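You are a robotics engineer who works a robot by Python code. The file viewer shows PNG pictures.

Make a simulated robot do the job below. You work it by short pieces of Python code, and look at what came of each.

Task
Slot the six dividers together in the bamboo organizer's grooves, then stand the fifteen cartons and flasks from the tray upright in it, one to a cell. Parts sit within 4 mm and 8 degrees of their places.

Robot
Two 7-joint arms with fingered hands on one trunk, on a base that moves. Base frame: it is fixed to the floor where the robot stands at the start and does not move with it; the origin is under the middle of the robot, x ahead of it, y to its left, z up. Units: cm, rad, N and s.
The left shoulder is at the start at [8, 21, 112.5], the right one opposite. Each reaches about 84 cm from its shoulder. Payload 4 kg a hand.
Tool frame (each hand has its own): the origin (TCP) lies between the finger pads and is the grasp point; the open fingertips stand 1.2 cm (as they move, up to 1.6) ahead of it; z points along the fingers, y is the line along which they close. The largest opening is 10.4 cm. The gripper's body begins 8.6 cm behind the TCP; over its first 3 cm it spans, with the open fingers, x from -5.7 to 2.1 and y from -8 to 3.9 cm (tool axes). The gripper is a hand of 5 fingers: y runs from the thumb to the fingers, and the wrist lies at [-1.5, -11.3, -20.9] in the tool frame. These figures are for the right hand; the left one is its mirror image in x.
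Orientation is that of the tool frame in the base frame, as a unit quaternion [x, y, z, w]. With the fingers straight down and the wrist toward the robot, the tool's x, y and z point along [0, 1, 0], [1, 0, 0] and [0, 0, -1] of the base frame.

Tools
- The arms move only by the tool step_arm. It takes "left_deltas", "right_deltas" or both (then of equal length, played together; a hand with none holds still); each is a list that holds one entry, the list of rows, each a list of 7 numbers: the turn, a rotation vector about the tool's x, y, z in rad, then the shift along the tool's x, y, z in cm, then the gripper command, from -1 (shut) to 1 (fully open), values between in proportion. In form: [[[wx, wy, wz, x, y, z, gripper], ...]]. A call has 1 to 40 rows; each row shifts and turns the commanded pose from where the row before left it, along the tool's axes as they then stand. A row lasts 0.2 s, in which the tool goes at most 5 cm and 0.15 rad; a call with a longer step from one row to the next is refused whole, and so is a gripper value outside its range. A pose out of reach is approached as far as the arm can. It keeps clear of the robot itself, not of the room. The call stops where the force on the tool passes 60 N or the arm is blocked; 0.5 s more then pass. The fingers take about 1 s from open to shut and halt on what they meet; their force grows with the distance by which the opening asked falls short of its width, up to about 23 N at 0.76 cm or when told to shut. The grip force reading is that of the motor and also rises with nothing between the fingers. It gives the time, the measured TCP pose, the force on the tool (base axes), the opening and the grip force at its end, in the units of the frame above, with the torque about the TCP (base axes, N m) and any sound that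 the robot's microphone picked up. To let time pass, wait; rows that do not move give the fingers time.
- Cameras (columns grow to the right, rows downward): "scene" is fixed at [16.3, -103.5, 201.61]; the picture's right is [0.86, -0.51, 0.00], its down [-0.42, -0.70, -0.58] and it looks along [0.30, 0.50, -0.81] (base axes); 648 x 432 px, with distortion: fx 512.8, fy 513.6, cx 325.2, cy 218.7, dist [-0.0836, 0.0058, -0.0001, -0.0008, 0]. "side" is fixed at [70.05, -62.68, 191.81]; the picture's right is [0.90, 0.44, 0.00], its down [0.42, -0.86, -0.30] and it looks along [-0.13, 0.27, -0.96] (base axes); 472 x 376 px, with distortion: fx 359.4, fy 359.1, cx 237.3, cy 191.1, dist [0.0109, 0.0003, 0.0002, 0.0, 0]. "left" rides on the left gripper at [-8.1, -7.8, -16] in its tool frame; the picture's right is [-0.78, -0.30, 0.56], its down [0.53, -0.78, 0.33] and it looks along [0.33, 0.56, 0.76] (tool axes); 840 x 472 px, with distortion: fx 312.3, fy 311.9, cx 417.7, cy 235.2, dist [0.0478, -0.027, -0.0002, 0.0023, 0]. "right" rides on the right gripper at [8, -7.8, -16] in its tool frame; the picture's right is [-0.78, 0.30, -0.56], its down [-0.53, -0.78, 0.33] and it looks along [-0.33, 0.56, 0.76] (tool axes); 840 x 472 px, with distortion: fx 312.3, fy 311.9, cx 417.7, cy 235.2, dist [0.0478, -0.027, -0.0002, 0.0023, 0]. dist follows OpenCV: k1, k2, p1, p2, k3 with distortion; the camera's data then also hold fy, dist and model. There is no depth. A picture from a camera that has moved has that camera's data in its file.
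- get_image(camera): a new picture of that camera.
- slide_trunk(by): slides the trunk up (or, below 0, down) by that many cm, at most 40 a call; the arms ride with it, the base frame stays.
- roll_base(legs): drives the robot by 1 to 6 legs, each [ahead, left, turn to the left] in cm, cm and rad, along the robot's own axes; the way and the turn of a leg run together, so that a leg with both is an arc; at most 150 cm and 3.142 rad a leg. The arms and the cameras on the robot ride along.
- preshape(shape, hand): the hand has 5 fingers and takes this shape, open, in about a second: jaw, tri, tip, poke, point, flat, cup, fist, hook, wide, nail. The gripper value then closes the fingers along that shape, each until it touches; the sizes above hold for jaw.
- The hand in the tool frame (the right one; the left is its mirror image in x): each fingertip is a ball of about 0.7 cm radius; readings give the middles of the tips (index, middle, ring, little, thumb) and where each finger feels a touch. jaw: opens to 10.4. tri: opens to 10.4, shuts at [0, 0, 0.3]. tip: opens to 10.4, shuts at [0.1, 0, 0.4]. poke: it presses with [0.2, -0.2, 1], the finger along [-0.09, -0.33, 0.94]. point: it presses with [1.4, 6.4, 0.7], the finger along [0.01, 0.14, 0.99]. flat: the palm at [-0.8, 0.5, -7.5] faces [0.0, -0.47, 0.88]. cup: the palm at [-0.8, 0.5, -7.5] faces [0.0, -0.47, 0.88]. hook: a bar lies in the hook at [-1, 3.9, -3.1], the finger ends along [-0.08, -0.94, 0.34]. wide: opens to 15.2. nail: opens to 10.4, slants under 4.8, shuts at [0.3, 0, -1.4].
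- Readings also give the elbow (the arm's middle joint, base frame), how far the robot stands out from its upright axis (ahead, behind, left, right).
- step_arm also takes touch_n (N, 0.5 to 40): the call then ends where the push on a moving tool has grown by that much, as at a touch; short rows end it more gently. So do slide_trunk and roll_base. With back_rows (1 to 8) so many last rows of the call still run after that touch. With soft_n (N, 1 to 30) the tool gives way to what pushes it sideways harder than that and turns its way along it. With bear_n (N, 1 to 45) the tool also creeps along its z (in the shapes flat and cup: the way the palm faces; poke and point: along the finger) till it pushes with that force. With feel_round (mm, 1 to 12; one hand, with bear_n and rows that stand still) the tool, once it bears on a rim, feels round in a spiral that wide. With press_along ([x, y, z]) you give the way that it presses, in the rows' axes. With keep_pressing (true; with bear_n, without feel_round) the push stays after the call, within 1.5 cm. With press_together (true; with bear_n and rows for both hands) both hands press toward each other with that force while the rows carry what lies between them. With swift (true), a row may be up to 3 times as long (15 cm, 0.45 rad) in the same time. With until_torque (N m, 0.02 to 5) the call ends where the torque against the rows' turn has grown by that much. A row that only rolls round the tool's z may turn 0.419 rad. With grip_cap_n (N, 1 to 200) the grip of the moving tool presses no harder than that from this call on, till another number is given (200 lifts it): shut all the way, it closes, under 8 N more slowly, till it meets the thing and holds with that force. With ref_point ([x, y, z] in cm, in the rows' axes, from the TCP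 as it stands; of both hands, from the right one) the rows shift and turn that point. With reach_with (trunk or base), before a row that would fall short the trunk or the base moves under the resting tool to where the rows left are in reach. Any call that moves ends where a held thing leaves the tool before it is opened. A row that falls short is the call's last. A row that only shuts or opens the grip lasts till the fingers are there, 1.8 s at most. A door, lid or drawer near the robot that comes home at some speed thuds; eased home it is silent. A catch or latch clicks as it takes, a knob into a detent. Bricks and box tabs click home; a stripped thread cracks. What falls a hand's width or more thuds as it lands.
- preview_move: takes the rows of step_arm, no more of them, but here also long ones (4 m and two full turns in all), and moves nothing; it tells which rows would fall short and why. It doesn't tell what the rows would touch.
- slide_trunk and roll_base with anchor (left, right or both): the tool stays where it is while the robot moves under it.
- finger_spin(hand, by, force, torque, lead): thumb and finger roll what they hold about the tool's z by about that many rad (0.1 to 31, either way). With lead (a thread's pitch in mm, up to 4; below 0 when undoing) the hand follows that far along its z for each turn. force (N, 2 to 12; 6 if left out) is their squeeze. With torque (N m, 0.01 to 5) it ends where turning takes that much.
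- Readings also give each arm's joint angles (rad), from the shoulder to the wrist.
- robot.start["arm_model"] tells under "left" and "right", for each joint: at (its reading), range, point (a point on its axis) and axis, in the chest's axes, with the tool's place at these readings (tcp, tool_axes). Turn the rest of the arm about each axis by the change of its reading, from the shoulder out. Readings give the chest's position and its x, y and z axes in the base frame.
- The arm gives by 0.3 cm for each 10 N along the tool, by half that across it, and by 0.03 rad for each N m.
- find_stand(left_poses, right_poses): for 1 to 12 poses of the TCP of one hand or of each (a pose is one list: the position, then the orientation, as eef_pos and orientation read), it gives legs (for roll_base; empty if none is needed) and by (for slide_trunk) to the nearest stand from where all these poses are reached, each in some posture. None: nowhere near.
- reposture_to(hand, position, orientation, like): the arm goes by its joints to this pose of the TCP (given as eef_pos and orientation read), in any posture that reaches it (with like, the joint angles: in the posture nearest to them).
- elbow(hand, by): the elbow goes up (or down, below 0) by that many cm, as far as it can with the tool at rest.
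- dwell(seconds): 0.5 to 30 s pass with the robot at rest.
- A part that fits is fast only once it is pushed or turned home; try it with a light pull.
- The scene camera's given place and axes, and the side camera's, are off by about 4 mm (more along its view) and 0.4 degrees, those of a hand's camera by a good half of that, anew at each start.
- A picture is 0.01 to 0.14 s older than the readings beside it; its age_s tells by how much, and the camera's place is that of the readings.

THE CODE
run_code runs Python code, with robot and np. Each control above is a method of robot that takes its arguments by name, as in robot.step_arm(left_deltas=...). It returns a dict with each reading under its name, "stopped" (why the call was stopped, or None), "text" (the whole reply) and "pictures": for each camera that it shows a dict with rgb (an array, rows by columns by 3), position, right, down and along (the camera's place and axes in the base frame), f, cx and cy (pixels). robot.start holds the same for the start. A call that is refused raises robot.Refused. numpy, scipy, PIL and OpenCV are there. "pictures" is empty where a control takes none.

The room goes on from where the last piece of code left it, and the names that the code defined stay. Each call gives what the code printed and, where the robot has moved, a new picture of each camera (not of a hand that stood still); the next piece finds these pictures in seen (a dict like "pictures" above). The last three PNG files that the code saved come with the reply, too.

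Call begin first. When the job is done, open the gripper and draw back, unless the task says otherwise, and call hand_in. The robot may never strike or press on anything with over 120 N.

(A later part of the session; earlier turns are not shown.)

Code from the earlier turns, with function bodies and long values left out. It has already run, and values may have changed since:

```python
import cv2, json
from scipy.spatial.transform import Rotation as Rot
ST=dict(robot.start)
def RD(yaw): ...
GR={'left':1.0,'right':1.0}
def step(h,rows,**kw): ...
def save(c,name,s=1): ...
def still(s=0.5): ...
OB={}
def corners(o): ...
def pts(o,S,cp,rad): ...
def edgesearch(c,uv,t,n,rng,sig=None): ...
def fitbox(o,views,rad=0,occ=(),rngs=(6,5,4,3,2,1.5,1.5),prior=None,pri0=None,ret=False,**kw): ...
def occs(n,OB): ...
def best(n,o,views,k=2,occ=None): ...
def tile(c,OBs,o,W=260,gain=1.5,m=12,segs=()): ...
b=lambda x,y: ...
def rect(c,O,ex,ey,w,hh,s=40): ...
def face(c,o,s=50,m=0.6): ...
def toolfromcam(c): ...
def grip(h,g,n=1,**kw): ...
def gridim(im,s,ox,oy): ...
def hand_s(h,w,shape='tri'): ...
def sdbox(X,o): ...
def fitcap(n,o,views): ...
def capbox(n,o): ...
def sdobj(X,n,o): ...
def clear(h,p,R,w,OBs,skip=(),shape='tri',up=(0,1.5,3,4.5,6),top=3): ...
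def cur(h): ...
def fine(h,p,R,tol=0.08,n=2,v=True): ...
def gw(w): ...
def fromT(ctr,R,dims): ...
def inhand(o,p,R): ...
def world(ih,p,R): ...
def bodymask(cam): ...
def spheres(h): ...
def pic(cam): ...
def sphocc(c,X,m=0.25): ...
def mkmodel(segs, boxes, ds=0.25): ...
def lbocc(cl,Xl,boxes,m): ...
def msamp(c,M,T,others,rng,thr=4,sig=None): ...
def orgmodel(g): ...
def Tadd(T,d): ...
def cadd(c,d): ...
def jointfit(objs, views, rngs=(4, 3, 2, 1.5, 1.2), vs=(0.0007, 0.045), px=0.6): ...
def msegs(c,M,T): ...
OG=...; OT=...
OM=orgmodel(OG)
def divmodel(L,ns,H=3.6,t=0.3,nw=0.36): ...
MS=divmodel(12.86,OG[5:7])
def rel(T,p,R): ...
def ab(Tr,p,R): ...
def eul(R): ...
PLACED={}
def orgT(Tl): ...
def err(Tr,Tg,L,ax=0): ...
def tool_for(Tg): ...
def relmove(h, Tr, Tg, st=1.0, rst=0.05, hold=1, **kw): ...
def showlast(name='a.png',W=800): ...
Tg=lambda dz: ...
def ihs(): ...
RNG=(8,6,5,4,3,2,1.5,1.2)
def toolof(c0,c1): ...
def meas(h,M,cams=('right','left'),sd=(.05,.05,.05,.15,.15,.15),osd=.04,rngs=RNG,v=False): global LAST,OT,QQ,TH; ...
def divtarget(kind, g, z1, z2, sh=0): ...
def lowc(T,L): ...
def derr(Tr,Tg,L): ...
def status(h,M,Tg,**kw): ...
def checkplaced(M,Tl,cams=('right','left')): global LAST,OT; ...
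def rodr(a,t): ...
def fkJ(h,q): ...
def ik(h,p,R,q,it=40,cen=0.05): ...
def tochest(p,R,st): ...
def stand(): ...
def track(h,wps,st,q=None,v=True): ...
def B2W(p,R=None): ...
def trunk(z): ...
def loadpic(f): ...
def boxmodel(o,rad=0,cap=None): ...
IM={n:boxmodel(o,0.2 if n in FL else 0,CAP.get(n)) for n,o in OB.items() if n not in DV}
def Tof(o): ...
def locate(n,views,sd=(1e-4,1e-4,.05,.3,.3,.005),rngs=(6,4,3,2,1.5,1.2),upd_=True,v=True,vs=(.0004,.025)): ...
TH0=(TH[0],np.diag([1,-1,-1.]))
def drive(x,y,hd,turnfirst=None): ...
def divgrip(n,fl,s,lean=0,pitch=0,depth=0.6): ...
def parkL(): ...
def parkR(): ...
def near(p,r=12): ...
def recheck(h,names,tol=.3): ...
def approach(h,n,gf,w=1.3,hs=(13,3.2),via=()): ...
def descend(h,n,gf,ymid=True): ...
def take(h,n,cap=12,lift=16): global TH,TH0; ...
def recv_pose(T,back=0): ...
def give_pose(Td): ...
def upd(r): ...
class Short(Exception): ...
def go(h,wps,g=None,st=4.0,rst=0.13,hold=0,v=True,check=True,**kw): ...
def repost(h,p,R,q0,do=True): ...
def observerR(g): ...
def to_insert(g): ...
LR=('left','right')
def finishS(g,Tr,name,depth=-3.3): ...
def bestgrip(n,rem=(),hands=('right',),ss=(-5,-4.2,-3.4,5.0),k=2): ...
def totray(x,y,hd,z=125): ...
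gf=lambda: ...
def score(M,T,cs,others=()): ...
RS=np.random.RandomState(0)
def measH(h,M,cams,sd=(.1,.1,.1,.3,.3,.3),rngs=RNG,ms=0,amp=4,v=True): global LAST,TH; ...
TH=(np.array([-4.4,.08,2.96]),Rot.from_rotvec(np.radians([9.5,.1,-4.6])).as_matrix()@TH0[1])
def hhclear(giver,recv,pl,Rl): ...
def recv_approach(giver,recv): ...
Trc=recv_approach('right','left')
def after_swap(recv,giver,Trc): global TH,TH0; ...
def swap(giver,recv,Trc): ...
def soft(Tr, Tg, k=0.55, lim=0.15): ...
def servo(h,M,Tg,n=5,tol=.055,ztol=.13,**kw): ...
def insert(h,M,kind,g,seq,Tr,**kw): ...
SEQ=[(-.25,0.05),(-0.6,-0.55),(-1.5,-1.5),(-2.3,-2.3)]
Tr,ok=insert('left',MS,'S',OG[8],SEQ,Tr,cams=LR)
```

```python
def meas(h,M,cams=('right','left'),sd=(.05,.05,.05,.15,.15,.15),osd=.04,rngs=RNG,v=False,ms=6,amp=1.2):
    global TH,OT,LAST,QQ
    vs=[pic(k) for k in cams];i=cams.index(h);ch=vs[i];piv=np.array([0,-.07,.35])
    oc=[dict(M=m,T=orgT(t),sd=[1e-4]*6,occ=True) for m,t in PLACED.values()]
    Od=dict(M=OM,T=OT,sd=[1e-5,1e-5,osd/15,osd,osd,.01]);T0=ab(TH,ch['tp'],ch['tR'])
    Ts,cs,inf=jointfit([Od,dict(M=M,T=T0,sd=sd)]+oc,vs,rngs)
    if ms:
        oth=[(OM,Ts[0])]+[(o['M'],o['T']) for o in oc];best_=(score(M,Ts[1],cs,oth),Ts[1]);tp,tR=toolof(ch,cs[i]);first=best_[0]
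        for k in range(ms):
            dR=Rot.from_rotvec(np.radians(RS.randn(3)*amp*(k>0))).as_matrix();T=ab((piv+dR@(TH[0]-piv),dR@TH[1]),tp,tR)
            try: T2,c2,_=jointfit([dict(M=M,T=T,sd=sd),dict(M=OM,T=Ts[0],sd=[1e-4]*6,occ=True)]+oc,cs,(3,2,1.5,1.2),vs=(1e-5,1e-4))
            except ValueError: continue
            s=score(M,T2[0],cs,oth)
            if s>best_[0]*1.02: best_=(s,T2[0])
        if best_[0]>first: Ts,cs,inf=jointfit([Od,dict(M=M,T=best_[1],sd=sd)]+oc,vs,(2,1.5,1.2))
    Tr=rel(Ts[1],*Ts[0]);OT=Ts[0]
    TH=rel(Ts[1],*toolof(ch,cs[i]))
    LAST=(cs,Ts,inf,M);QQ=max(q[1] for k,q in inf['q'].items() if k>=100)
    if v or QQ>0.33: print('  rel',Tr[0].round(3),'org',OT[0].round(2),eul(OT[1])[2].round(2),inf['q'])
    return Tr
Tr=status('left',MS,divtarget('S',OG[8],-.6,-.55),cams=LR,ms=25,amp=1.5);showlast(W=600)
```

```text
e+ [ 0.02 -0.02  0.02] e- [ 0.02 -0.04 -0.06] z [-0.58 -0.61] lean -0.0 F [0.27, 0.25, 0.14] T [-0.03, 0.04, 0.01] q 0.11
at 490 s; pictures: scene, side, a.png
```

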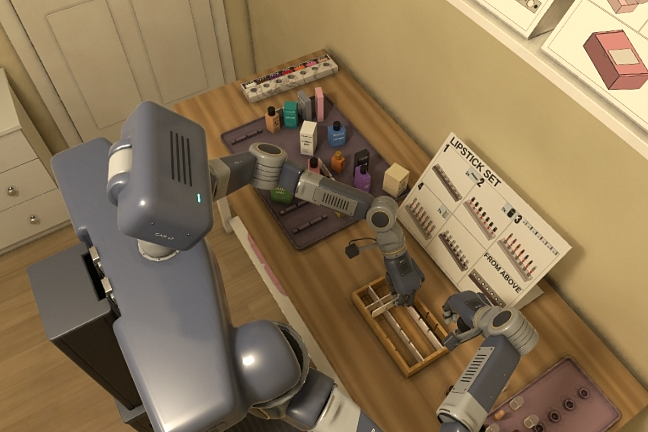

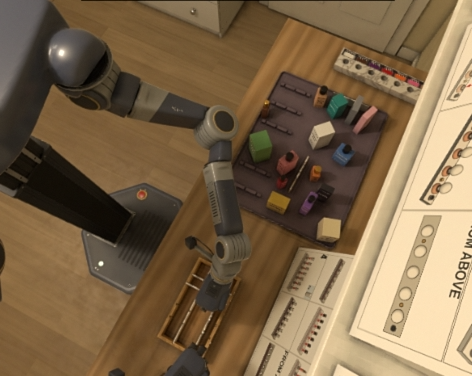

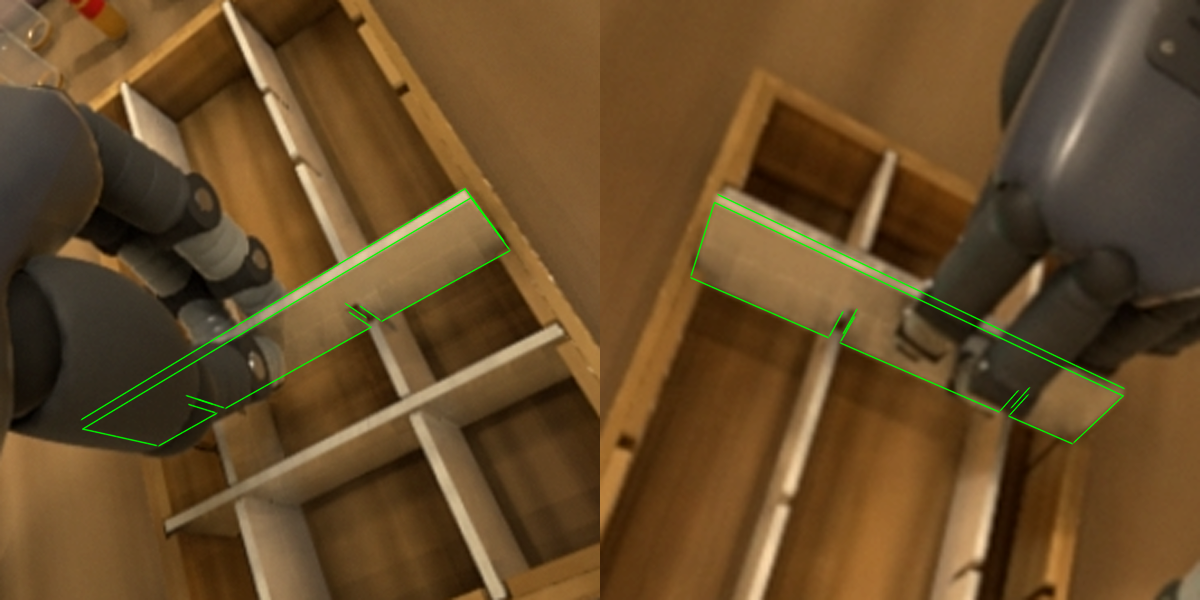

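```python
Tr,ok=insert('left',MS,'S',OG[8],SEQ[2:],Tr,cams=LR,rngs=(4,3,2,1.5,1.2));print(ok)
if ok: finishS(OG[8],Tr,'S3',-3.15)
showlast(W=500)
```

```text
e+ [-0.07 -0.05 -0.02] e- [-0.07  0.04  0.02] z [-1.52 -1.48] lean 0.4 F [-0.11, -0.39, -0.48] T [0.01, -0.03, -0.01] q 0.24
 e+ [ 0.07 -0.04 -0.09] e- [ 0.07 -0.03 -0.14] z [-2.39 -2.44] lean -0.2 F [-0.75, 0.87, 0.2] T [0.04, -0.02, 0.03] q 0.25
True
None [0.2, 0.88, -0.08]
1.05 [0.01, -0.04, -0.03]
placed: d [-0.04  0.05 -0.18] rot [-4.7 -0.2  0.1] org [ 60.71 -68.61  84.21] -0.4 {0: (457, 0.19), 1: (276, 0.13), 100: (77, 0.15), 101: (77, 0.06)}
at 500 s; pictures: scene, left, side, a.png
```

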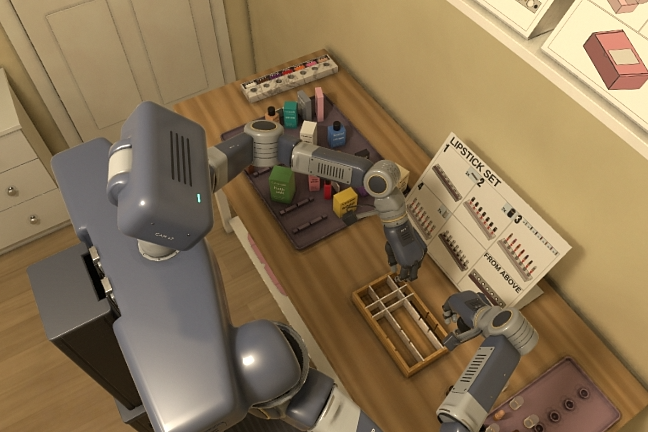

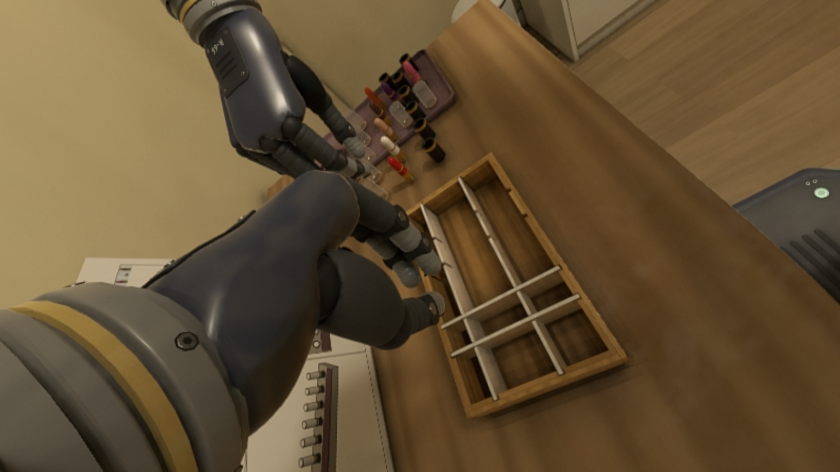

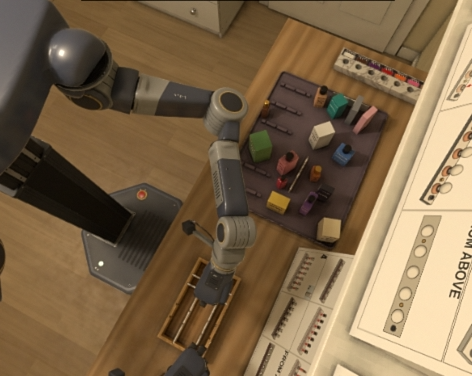

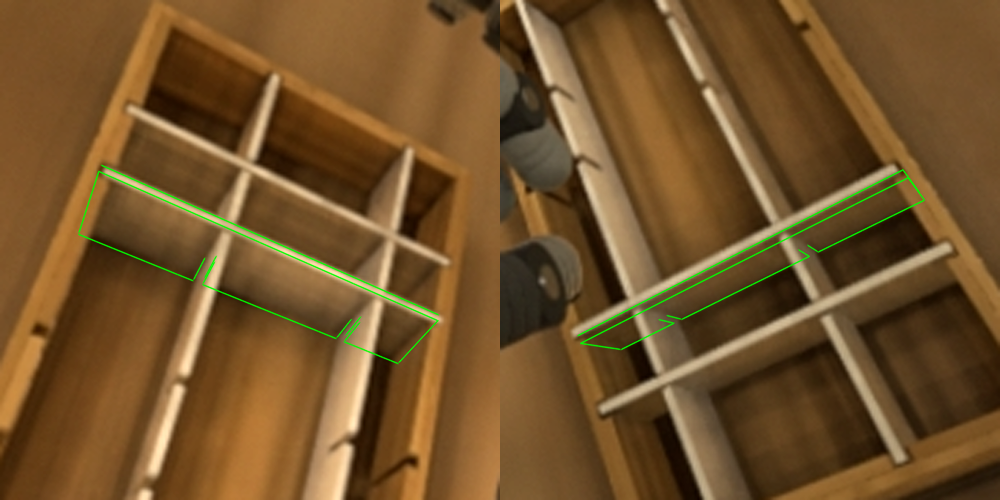

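```python
rs=[]
for s in(-5.1,-4.7,-4.2):
    for lean in(8,11):
        for pitch in(-10,0,10,20):
            p,R,_=divgrip('S4',0,s,lean,pitch);rs.append((clear('right',p,R,1.3,OB,('S4',),top=2),s,lean,pitch))
rs.sort(key=lambda r:-r[0][0][0]);print(rs[:5])
gf=lambda:divgrip('S4',0,-5.0,10,10)
pg,Rg,_=gf();print(pg,Rg[:,2],clear('right',pg,Rg,1.3,OB,('S4',)))
track('right',[(pg+[0,0,13],Rg),(pg,Rg)],(13,4,35,123))
totray(13,4,35,123)
approach('right','S4',gf,w=1.3)
```

```text
[([(0.94, 'grey'), (1.0, 'pinkbox')], -5.1, 11, 10), ([(0.79, 'pinkbox'), (0.92, 'grey')], -5.1, 8, 10), ([(0.69, 'pinkbox'), (0.75, 'grey')], -4.7, 11, 20), ([(0.58, 'pinkbox'), (1.15, 'grey')], -5.1, 11, 20), ([(0.54, 'grey'), (1.27, 'pinkbox')], -4.7, 11, 10)]
[80.148 13.161 83.484] [-0.17  -0.174 -0.97 ] [(0.83, 'grey'), (1.0, 'pinkbox'), (5.25, 'teal')]
  err 0.00 margin 0.55 q [ 0.65  1.42 -1.38  0.61  1.82 -1.45 -1.01] elbow [ 61. -12. 118.]
  err 0.00 margin 0.30 q [ 0.52  1.21 -1.28  0.33  1.7  -1.31 -1.24] elbow [ 59.  -8. 112.]
drive None [ 12.93   4.02  35.18 125.38]
trunk None 123.05
right p=[80.35 13.19 96.57] err=[-0.2  -0.03 -0.09] [-0.2 -0.4 -0.1] F=[1.0, -0.2, -0.2] w=1.41 q=[ 0.7  1.4 -1.4  0.6  1.9 -1.5 -1. ] elb=[ 61. -12. 119.] stop=None
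  recheck ['teal', 'grey', 'pinkbox', 'S4'] suspect: []
  S4: moved [0.03 0.12 0.   0.04] n=140 q=0.25
  clear [(0.86, 'grey'), (1.07, 'pinkbox'), (5.33, 'teal')]
fine right [80.21 13.22 86.68] err [-0.03  0.06  0.01] [0.01 0.12 0.01]
  recheck ['teal', 'grey', 'pinkbox', 'S4'] suspect: []
  S4: moved [-0.02  0.01  0.    0.05] n=101 q=0.22
at 518 s; pictures: scene, right, left, side, a.png
```

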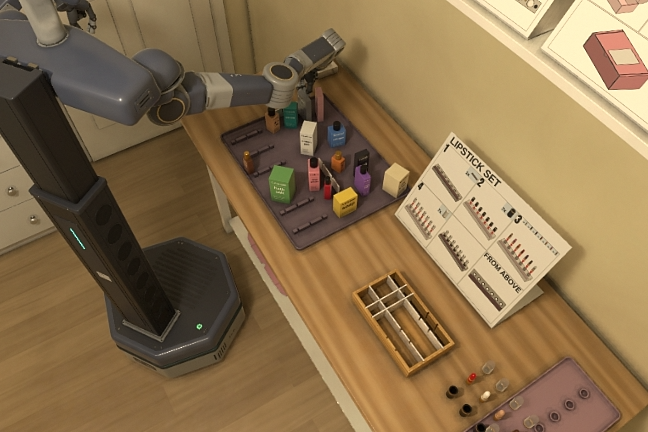

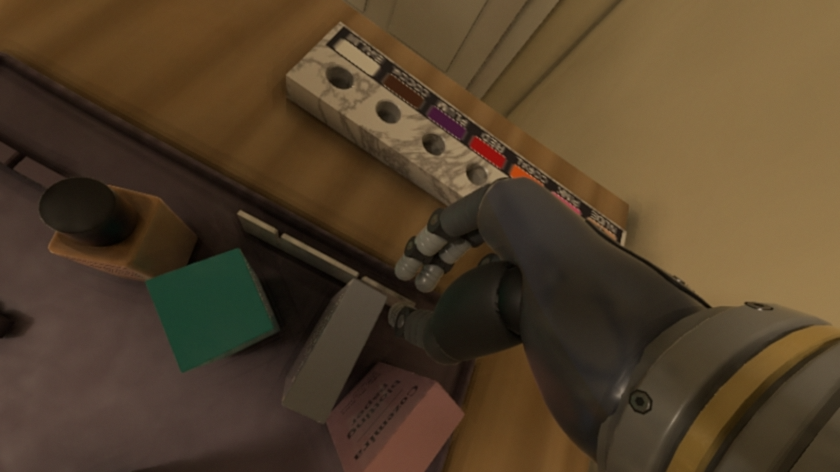

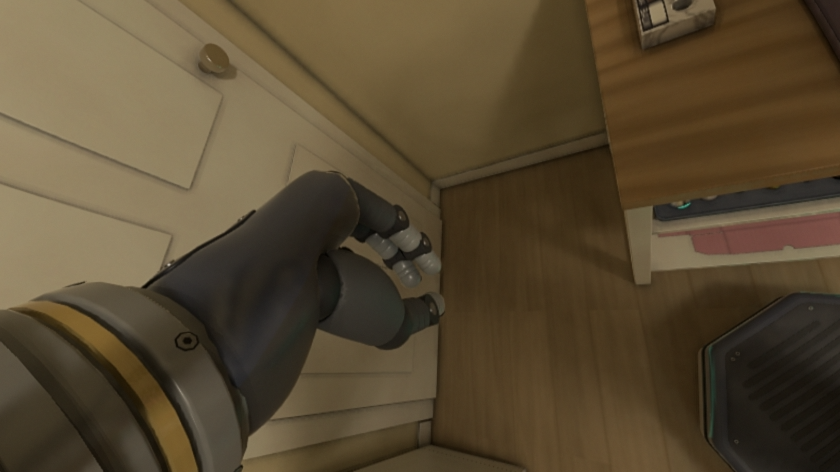

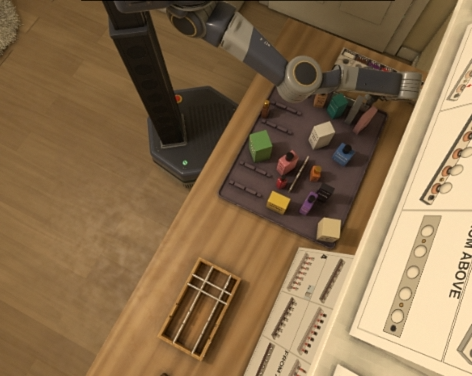

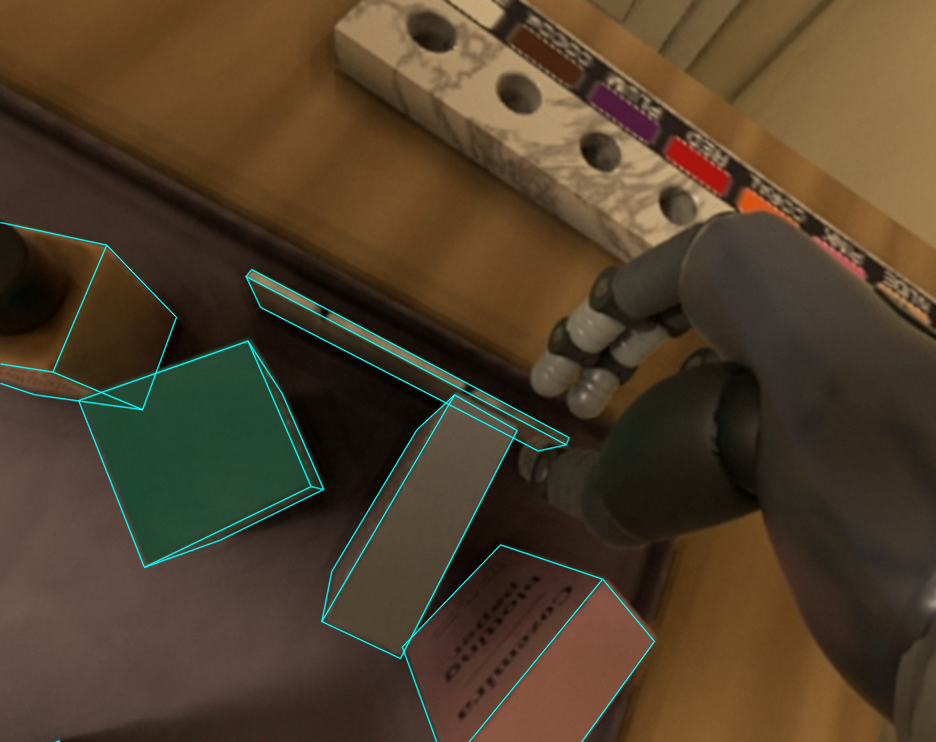

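```python
descend('right','S4',gf)
def take(h,n,cap=12,d=(0,0,1.5)):
    global TH,TH0
    p,R=cur(h);TH=rel(Tof(OB[n]),p,R);TH0=TH
    grip(h,-1,4,grip_cap_n=cap);print('  grip',np.array(ST[h+'_fingertips'])[[0,1,4]].ravel(),ST[h+'_gripper_width'],ST[h+'_grip_force'],ST.get(h+'_touch'))
    r=go(h,[(p+d,R)],st=0.5,v=False);still();measH(h,IM[n],(h,),ms=25,amp=5)
    return p,R
p,R=take('right','S4',d=(0,0.4,1.6));showlast(W=500)
```

```text
fine right [80.12 13.12 83.55] err [ 0.03  0.18 -0.07] [-0.21  0.33 -0.53]
  tips [ 0.82  1.31  0.53 -0.96  1.39  0.42 -0.05 -1.48  0.22] stop None
  S4: moved [ 0.   -0.15  0.    0.03] n=87 q=0.26
  grip [ 0.75  0.76  0.4  -0.89  0.55  0.38 -0.04 -0.65  0.32] 0.02 12.1 [[0.89, 0.22, 0.29], [-0.91, 0.06, 0.31], None, None, [0.02, -0.17, 0.29]]
in hand [4.71 1.33 1.93] [-17.2  -2.9   0.8] {0: (110, 0.09)} score 63 [0.29 4.16 1.28 0.12 0.1  0.28]
at 525 s; pictures: scene, right, side, a.png
```

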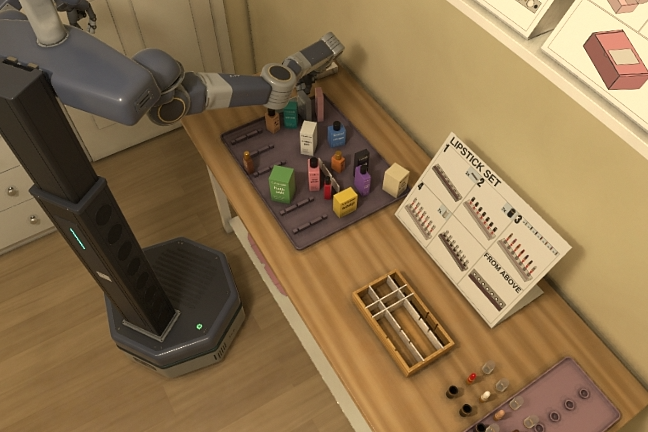

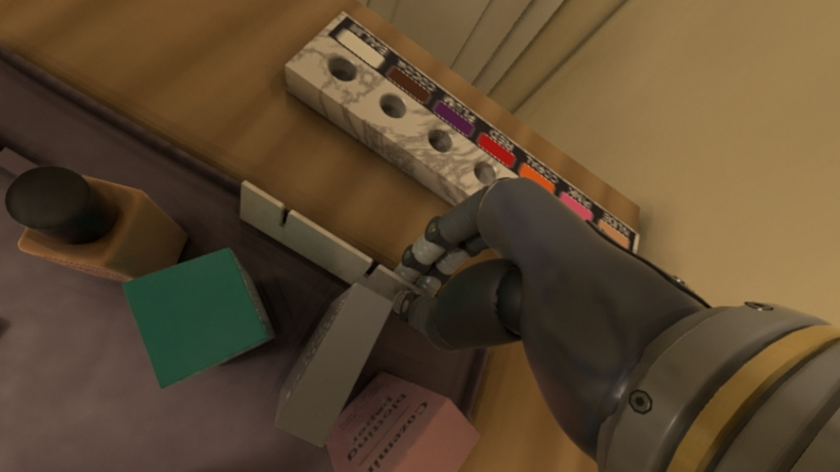

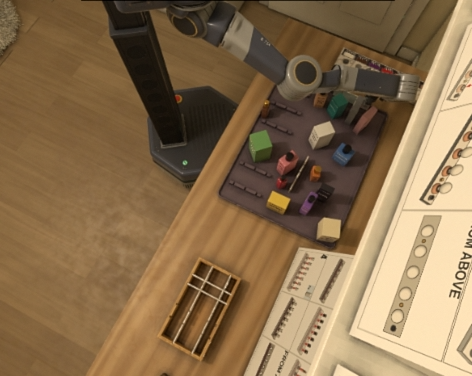

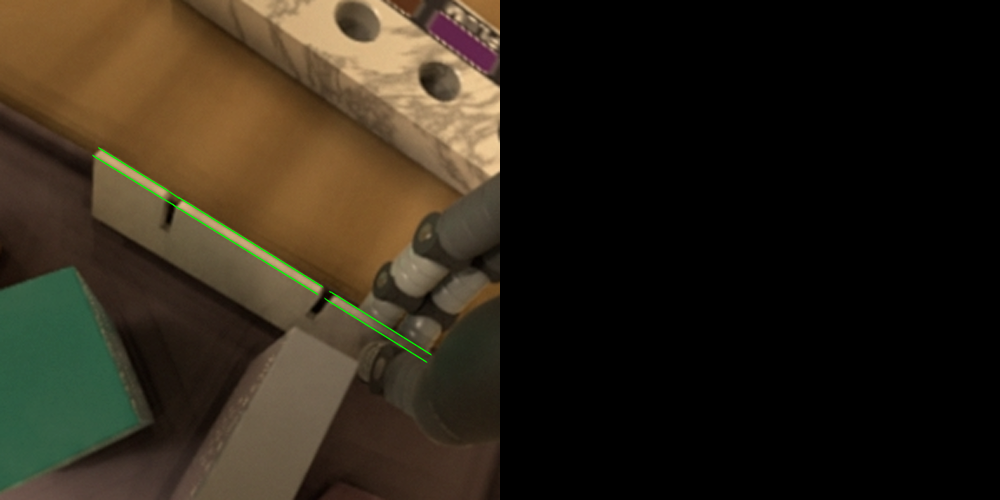

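```python
def rotTH(T,deg):
    piv=np.array([0,-.07,.35]);dR=Rot.from_rotvec(np.radians(deg)).as_matrix();return piv+dR@(T[0]-piv),dR@T[1]
go('right',[(p+[0,1.2,3.5],R)],st=.7,v=False,check=False);go('right',[(p+[-1,1.5,16],R)],st=1.5,v=False);still();del OB['S4']
recheck('right',near(p,16))
TH=rotTH(TH0,[14,0,3]);measH('right',MS,('right',),ms=25,amp=3);showlast(W=500)
```

```text
recheck ['teal', 'grey', 'pinkbox', 'tan'] suspect: []
in hand [4.75 0.19 2.05] [14.   0.3  4.5] {0: (118, 0.08)} score 108 [0.18 0.43 0.13 0.05 0.05 0.07]
at 529 s; pictures: scene, right, side, a.png
```

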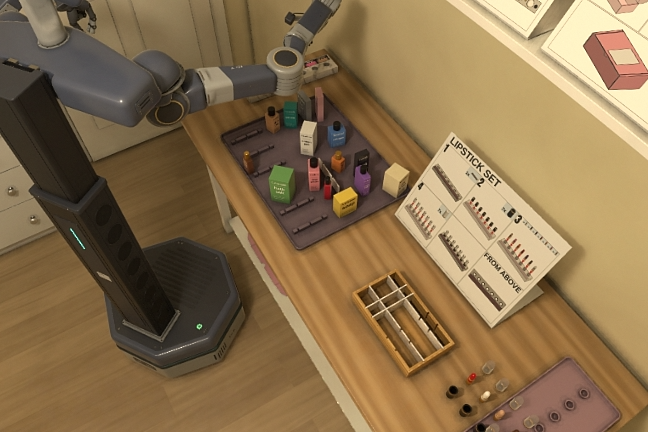

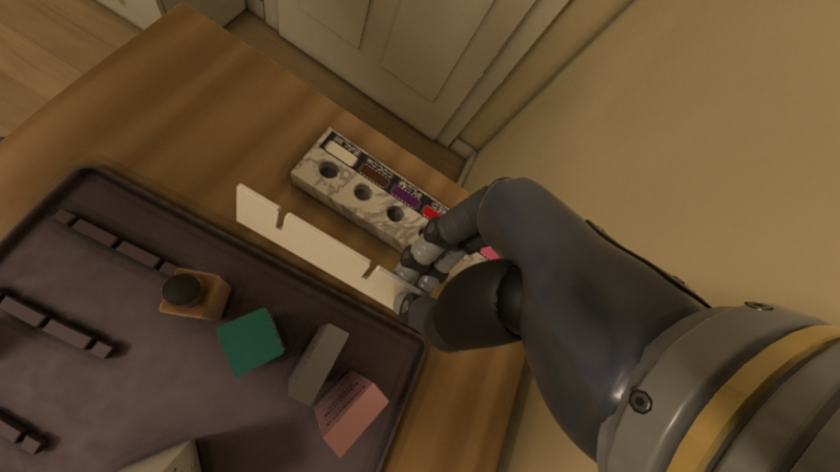

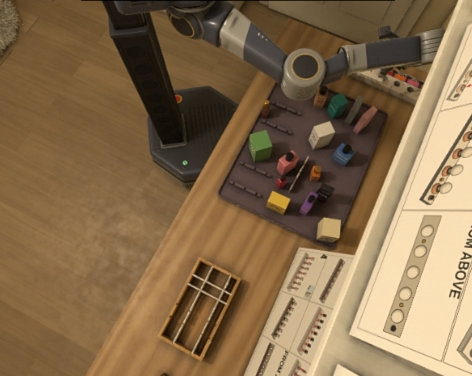

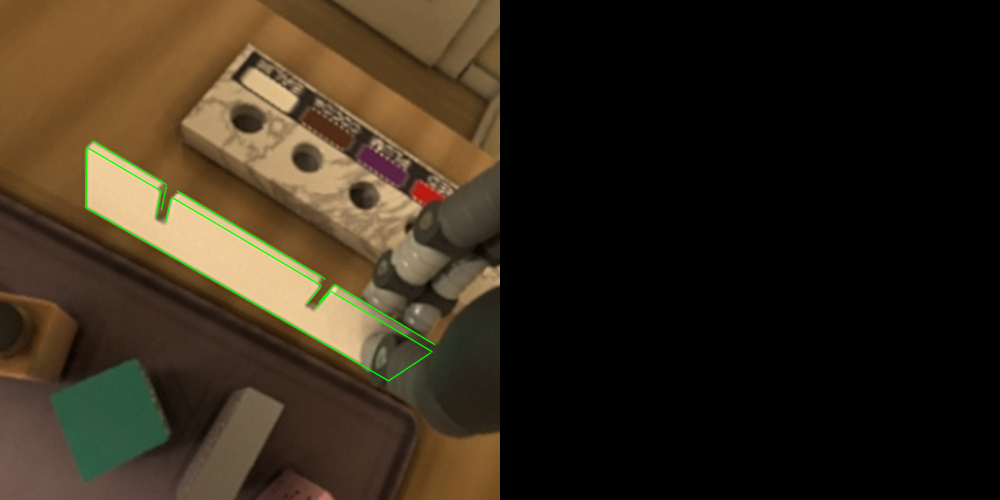

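```python
go('right',[(B2W((42,-16,108)),RD(stand()[2]+70))],v=False)
trunk(128);drive(13.5,-58,0)
def handoverB(C):
    TdB=(np.array(C,float),np.array([[-1,0,0],[0,0,-1],[0,-1,0.]]))
    pr,Rr=give_pose(TdB);pl,Rl=recv_pose(TdB,10)
    go('right',[(pr,Rr)],rst=.1)
    go('left',[(pl+[0,4,4],RD(0)),(pl,Rl)],g=gw(2.0))
    still();measH('right',MS,('right','left'),ms=25,amp=3);showlast(W=500)
handoverB([55,-51,110])
```

```text
trunk None 128.06
drive None [ 13.12  -58.67    0.057 128.18 ]
right p=[ 60.01 -52.33 109.85] err=[0.03 0.12 0.24] [ 0.1  0.1 -0.1] F=[-0.4, 0.4, 0.1] w=0.02 q=[ 0.1  0.7 -0.6  0.7  2.7 -1.7 -2. ] elb=[ 38. -82. 104.] stop=None
left p=[ 54.13 -39.89 109.99] err=[0.07 0.09 0.01] [-0.3 -0.2 -0.1] F=[0.1, 0.1, 0.2] w=1.98 q=[ 1.4  1.1 -1.3  1.7  2.  -1.6  1.9] elb=[ 25. -12. 113.] stop=None
in hand [4.67 0.22 2.25] [13.2  1.3  2.9] {0: (116, 0.09), 1: (102, 0.17)} score 167 [0.15 0.18 0.36 0.04 0.07 0.04]
at 549 s; pictures: scene, right, left, side, a.png
```

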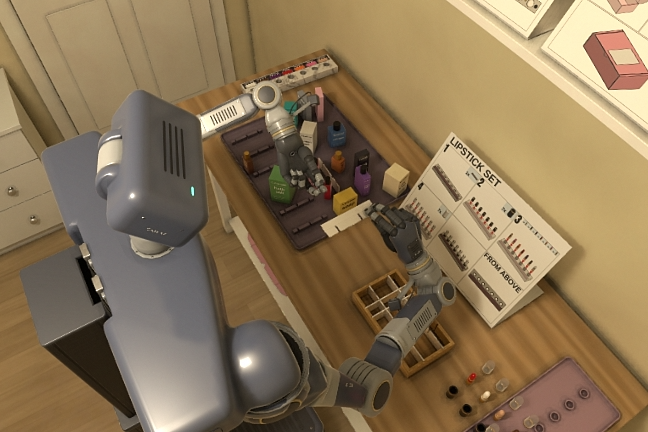

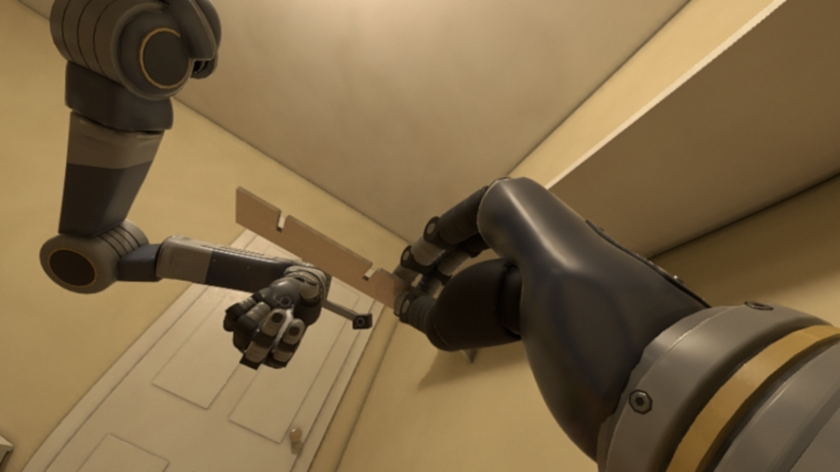

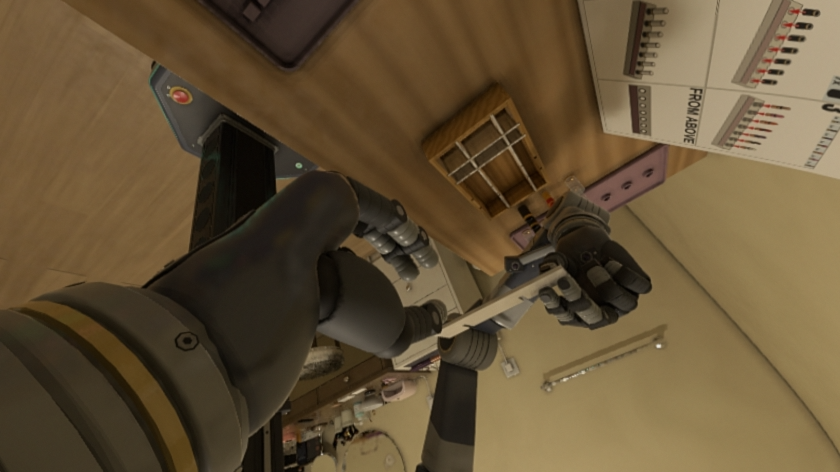

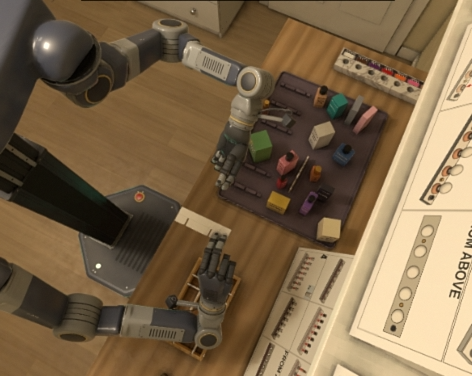

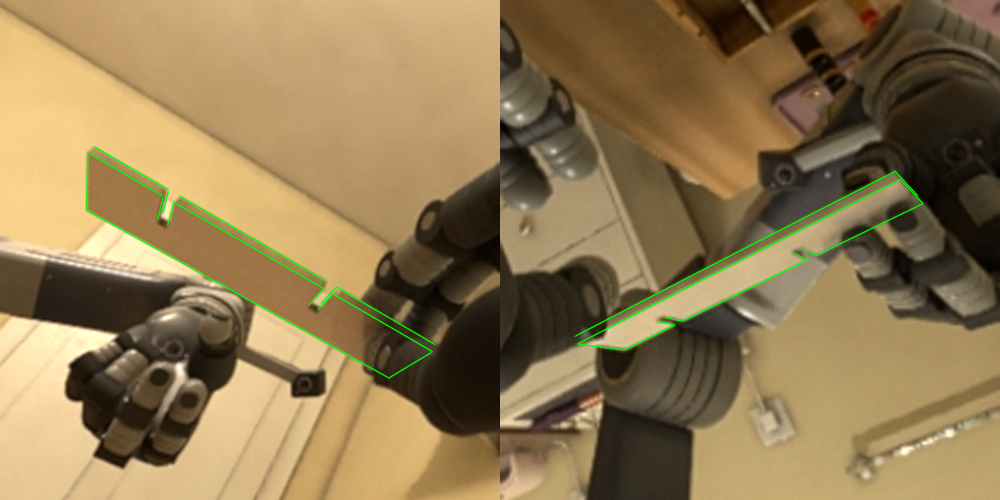

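```python
Trc=recv_approach('right','left');swap('right','left',Trc)
go('left',[((57,-40,108),RD(-10))],rst=.1,v=False)
go('right',[((58,-66,108),RD(75)),((60,-78,104),RD(75))],v=False)
trunk(125)
Tr=to_insert(OG[9]);showlast(W=600)
```

```text
hand-hand 3.61
in hand [4.65 0.1  2.22] [13.2  0.7  2. ] {0: (120, 0.2), 1: (64, 0.11)} score 135 [0.16 0.21 0.37 0.03 0.06 0.04]
in hand [4.64 0.06 2.16] [13.5  0.6  2.1] {0: (117, 0.26), 1: (64, 0.15)} score 133 [0.16 0.21 0.36 0.03 0.05 0.04]
  divider in receiver [-0.69 -0.04  1.4 ] [ 0.2  0.1 -0.2]
  grip [-0.91  0.49  0.43  0.93  0.46  0.33  0.03 -0.88  0.17] 11.8 [0.02, -0.19, -0.15]
  giver 2.18 None
in hand [-0.66 -0.22  1.27] [3.4 0.3 2.1] {0: (70, 0.14), 1: (125, 0.12)} score 136 [0.18 0.18 0.41 0.04 0.06 0.04]
trunk None 125.41
right p=[ 65.07 -85.94  95.91] err=[-0.07 -0.02  0.09] [-0.4 -0.3  0. ] F=[0.2, 0.0, -0.1] w=1.63 q=[ 0.9  1.  -1.   1.2  1.4 -1.6 -1.2] elb=[  35. -100.  108.] stop=None
  rel [ 0.028 -2.35   9.745] org [ 60.67 -68.59  84.21] -0.28 {0: (138, 0.18), 1: (319, 0.25), 100: (74, 0.13), 101: (118, 0.14)}
 e+ [-0.07 -0.05  0.91] e- [-0.07  0.01  1.  ] z [1.21 1.5 ] lean -0.6 q 0.18
 e+ [-0.03  0.08 -0.03] e- [-0.03  0.03 -0.03] z [0.27 0.47] lean -0.6 q 0.22
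 e+ [-0.03 -0.02  0.04] e- [-0.03 -0.04  0.13] z [0.34 0.63] lean -0.3 q 0.22
at 580 s; pictures: scene, right, left, side, a.png
```

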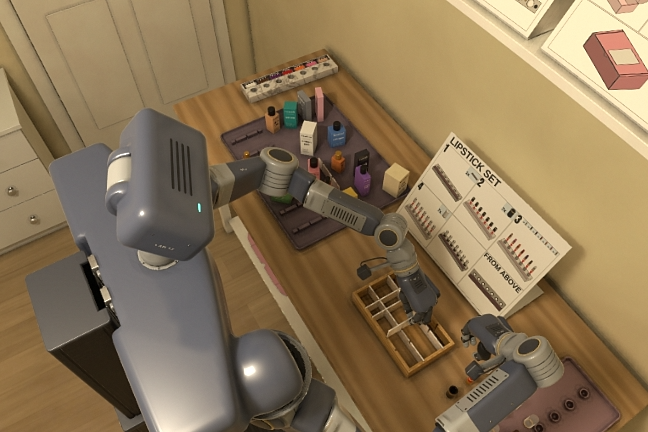

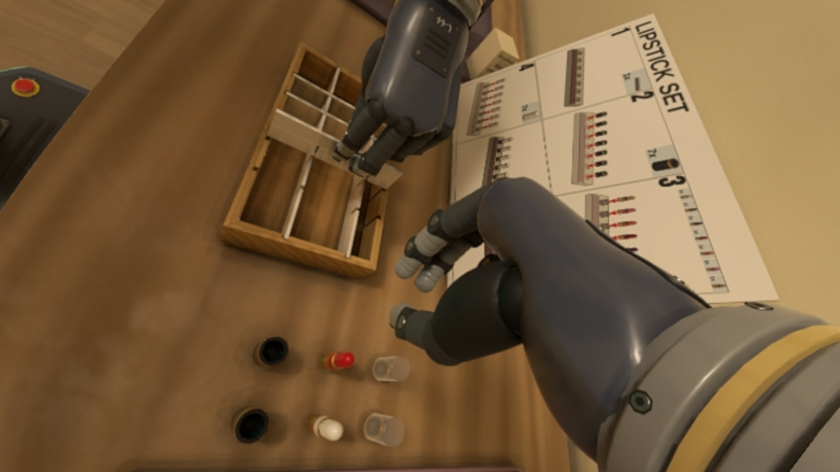

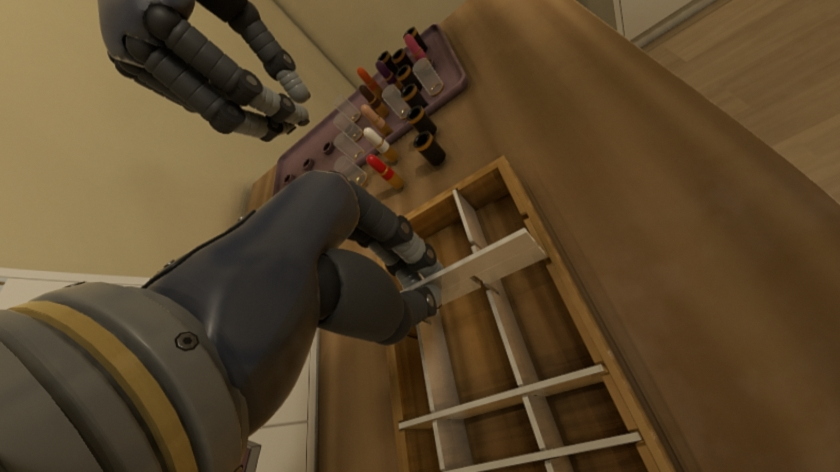

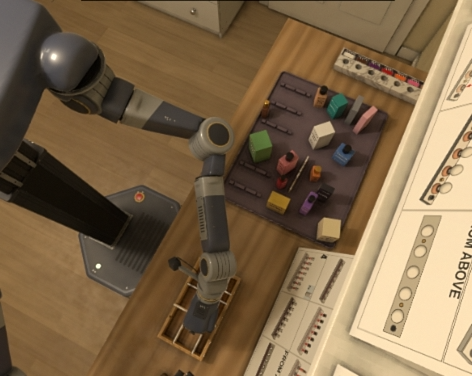

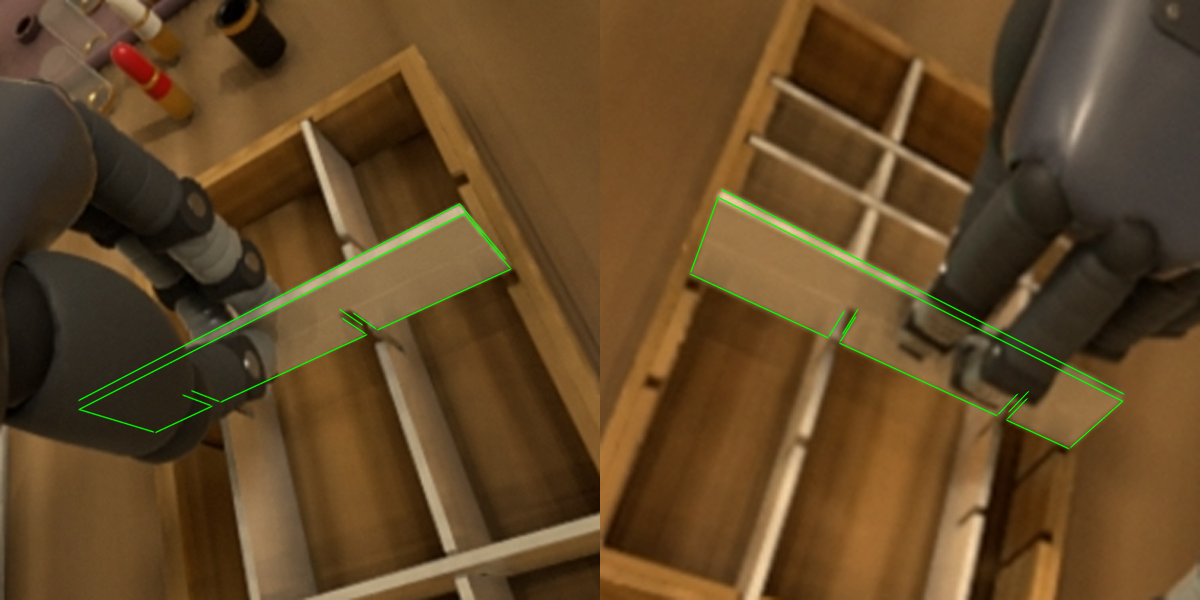

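```python
Tr,ok=insert('left',MS,'S',OG[9],SEQ,Tr,cams=LR,rngs=(4,3,2,1.5,1.2));print(ok)
if ok: finishS(OG[9],Tr,'S4',-3.25)
showlast(W=500)
```

```text
e+ [0.05 0.   0.06] e- [ 0.05 -0.06 -0.11] z [-0.19 -0.06] lean -0.0 F [0.09, 0.03, -0.02] T [0.0, 0.0, 0.0] q 0.24
 e+ [ 0.02 -0.01  0.04] e- [ 0.02 -0.05  0.03] z [-0.56 -0.52] lean 0.0 F [0.01, 0.2, 0.07] T [0.02, 0.0, 0.0] q 0.26
 e+ [-0.02  0.02 -0.04] e- [-0.02  0.03 -0.02] z [-1.54 -1.52] lean 0.5 F [0.08, -0.2, 0.19] T [0.01, -0.03, 0.03] q 0.24
 e+ [ 0.   -0.04 -0.1 ] e- [ 0.   -0.03 -0.05] z [-2.4  -2.35] lean 0.2 F [0.27, -0.16, -0.06] T [0.0, -0.01, -0.05] q 0.25
True
None [-0.21, -0.05, -0.21]
0.9 [-0.09, -0.11, -0.12]
placed: d [-0.02  0.03  0.07] rot [ 0.  -0.   0.1] org [ 60.64 -68.64  84.21] -0.45 {0: (382, 0.2), 1: (266, 0.11), 100: (71, 0.13), 101: (74, 0.1)}
at 593 s; pictures: scene, left, side, a.png
```

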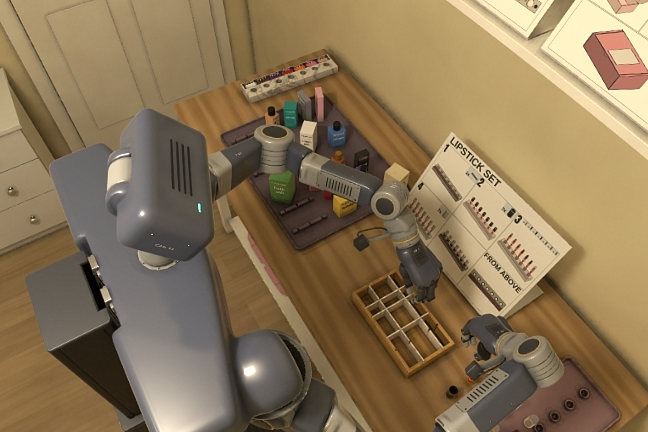

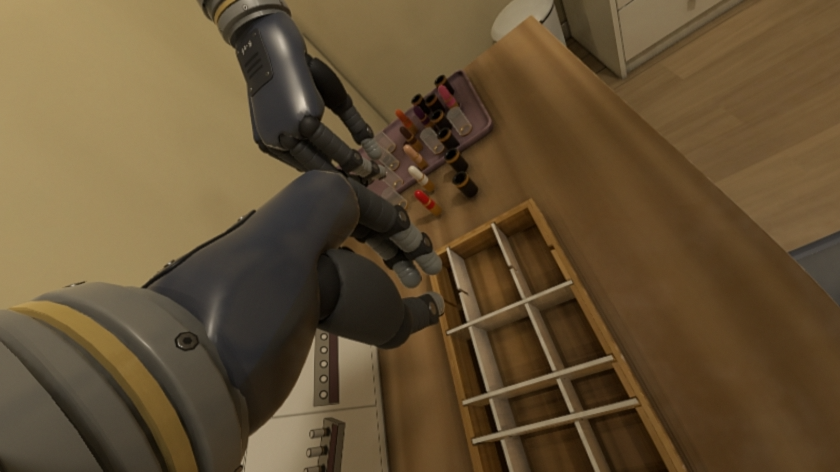

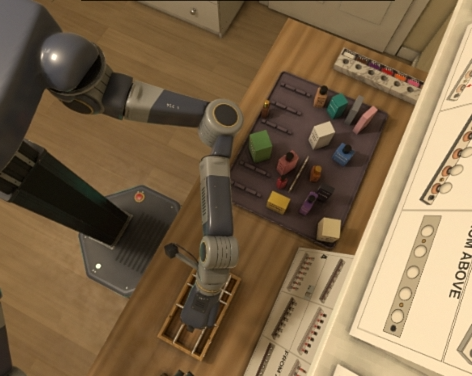

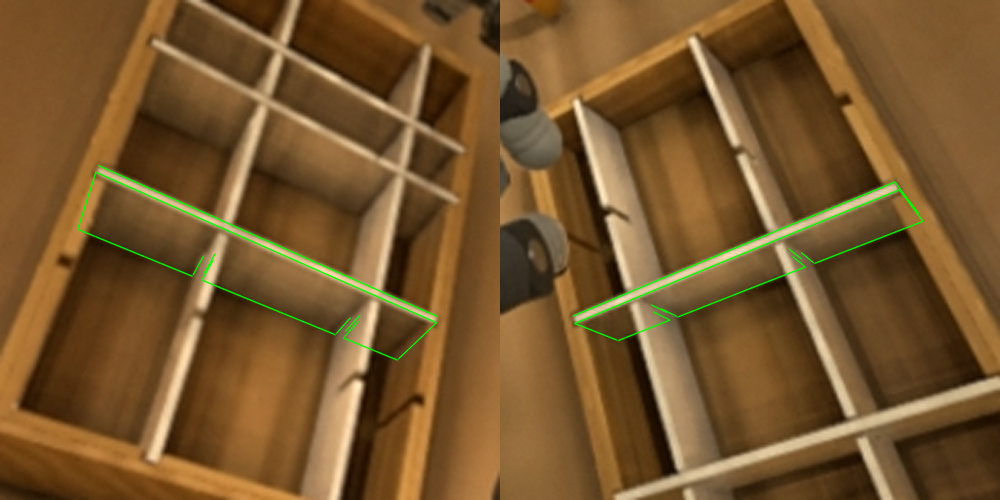

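```python
def itemgrip_o(o,ax,yawref,depth=0.9,s=0):
    # ax=0: close across o[5]; ax=1: close across o[4]
    a=np.degrees(o[3])+(90 if ax==0 else 0);yaw=(a-yawref+90)%180-90+yawref;R=RD(yaw)
    return np.array([o[0],o[1],o[2]+o[6]-depth])+R[:,0]*s,R,yaw,o[5] if ax==0 else o[4]
def itemgrip(n,*a,**k): return itemgrip_o(OB[n],*a,**k)
pg,Rg,yaw,w=itemgrip('rose',0,0);print(pg,yaw,w,clear('right',pg,Rg,w+1.4,OB,('rose',)),clear('right',pg,Rg,w+1.4,{'rose':OB['rose']}))
totray(13,0,10,125)
go('right',[((60,-8,102),RD(0))],v=False);still();c=pic('right')
im=np.clip(rect(c,(90,18,80.6),(0,-1,0),(-1,0,0),56,44,16)*1.7,0,255).astype(np.uint8)
for n,o in list(OB.items())+[('new',np.array([57.5,6,80.5,0,5.35,3.14,8]))]:
    C_=corners(o)[[0,2,6,4]];q=np.c_[(18-C_[:,1])*16,(90-C_[:,0])*16].astype(np.int32);cv2.polylines(im,[q],True,(0,255,255),1);cv2.putText(im,n,tuple(int(v) for v in q.mean(0)),0,.4,(255,255,255))
save(im,'a.png')
```

```text
[ 65.14  -18.089  88.335] -27.735515565487034 3.1388816900763064 [(2.03, 'green'), (2.24, 'red'), (3.3, 'S1')] [(0.67, 'rose')]
drive None [ 12.78   -0.51   10.084 125.3  ]
at 606 s; pictures: scene, right, left, side, a.png
```

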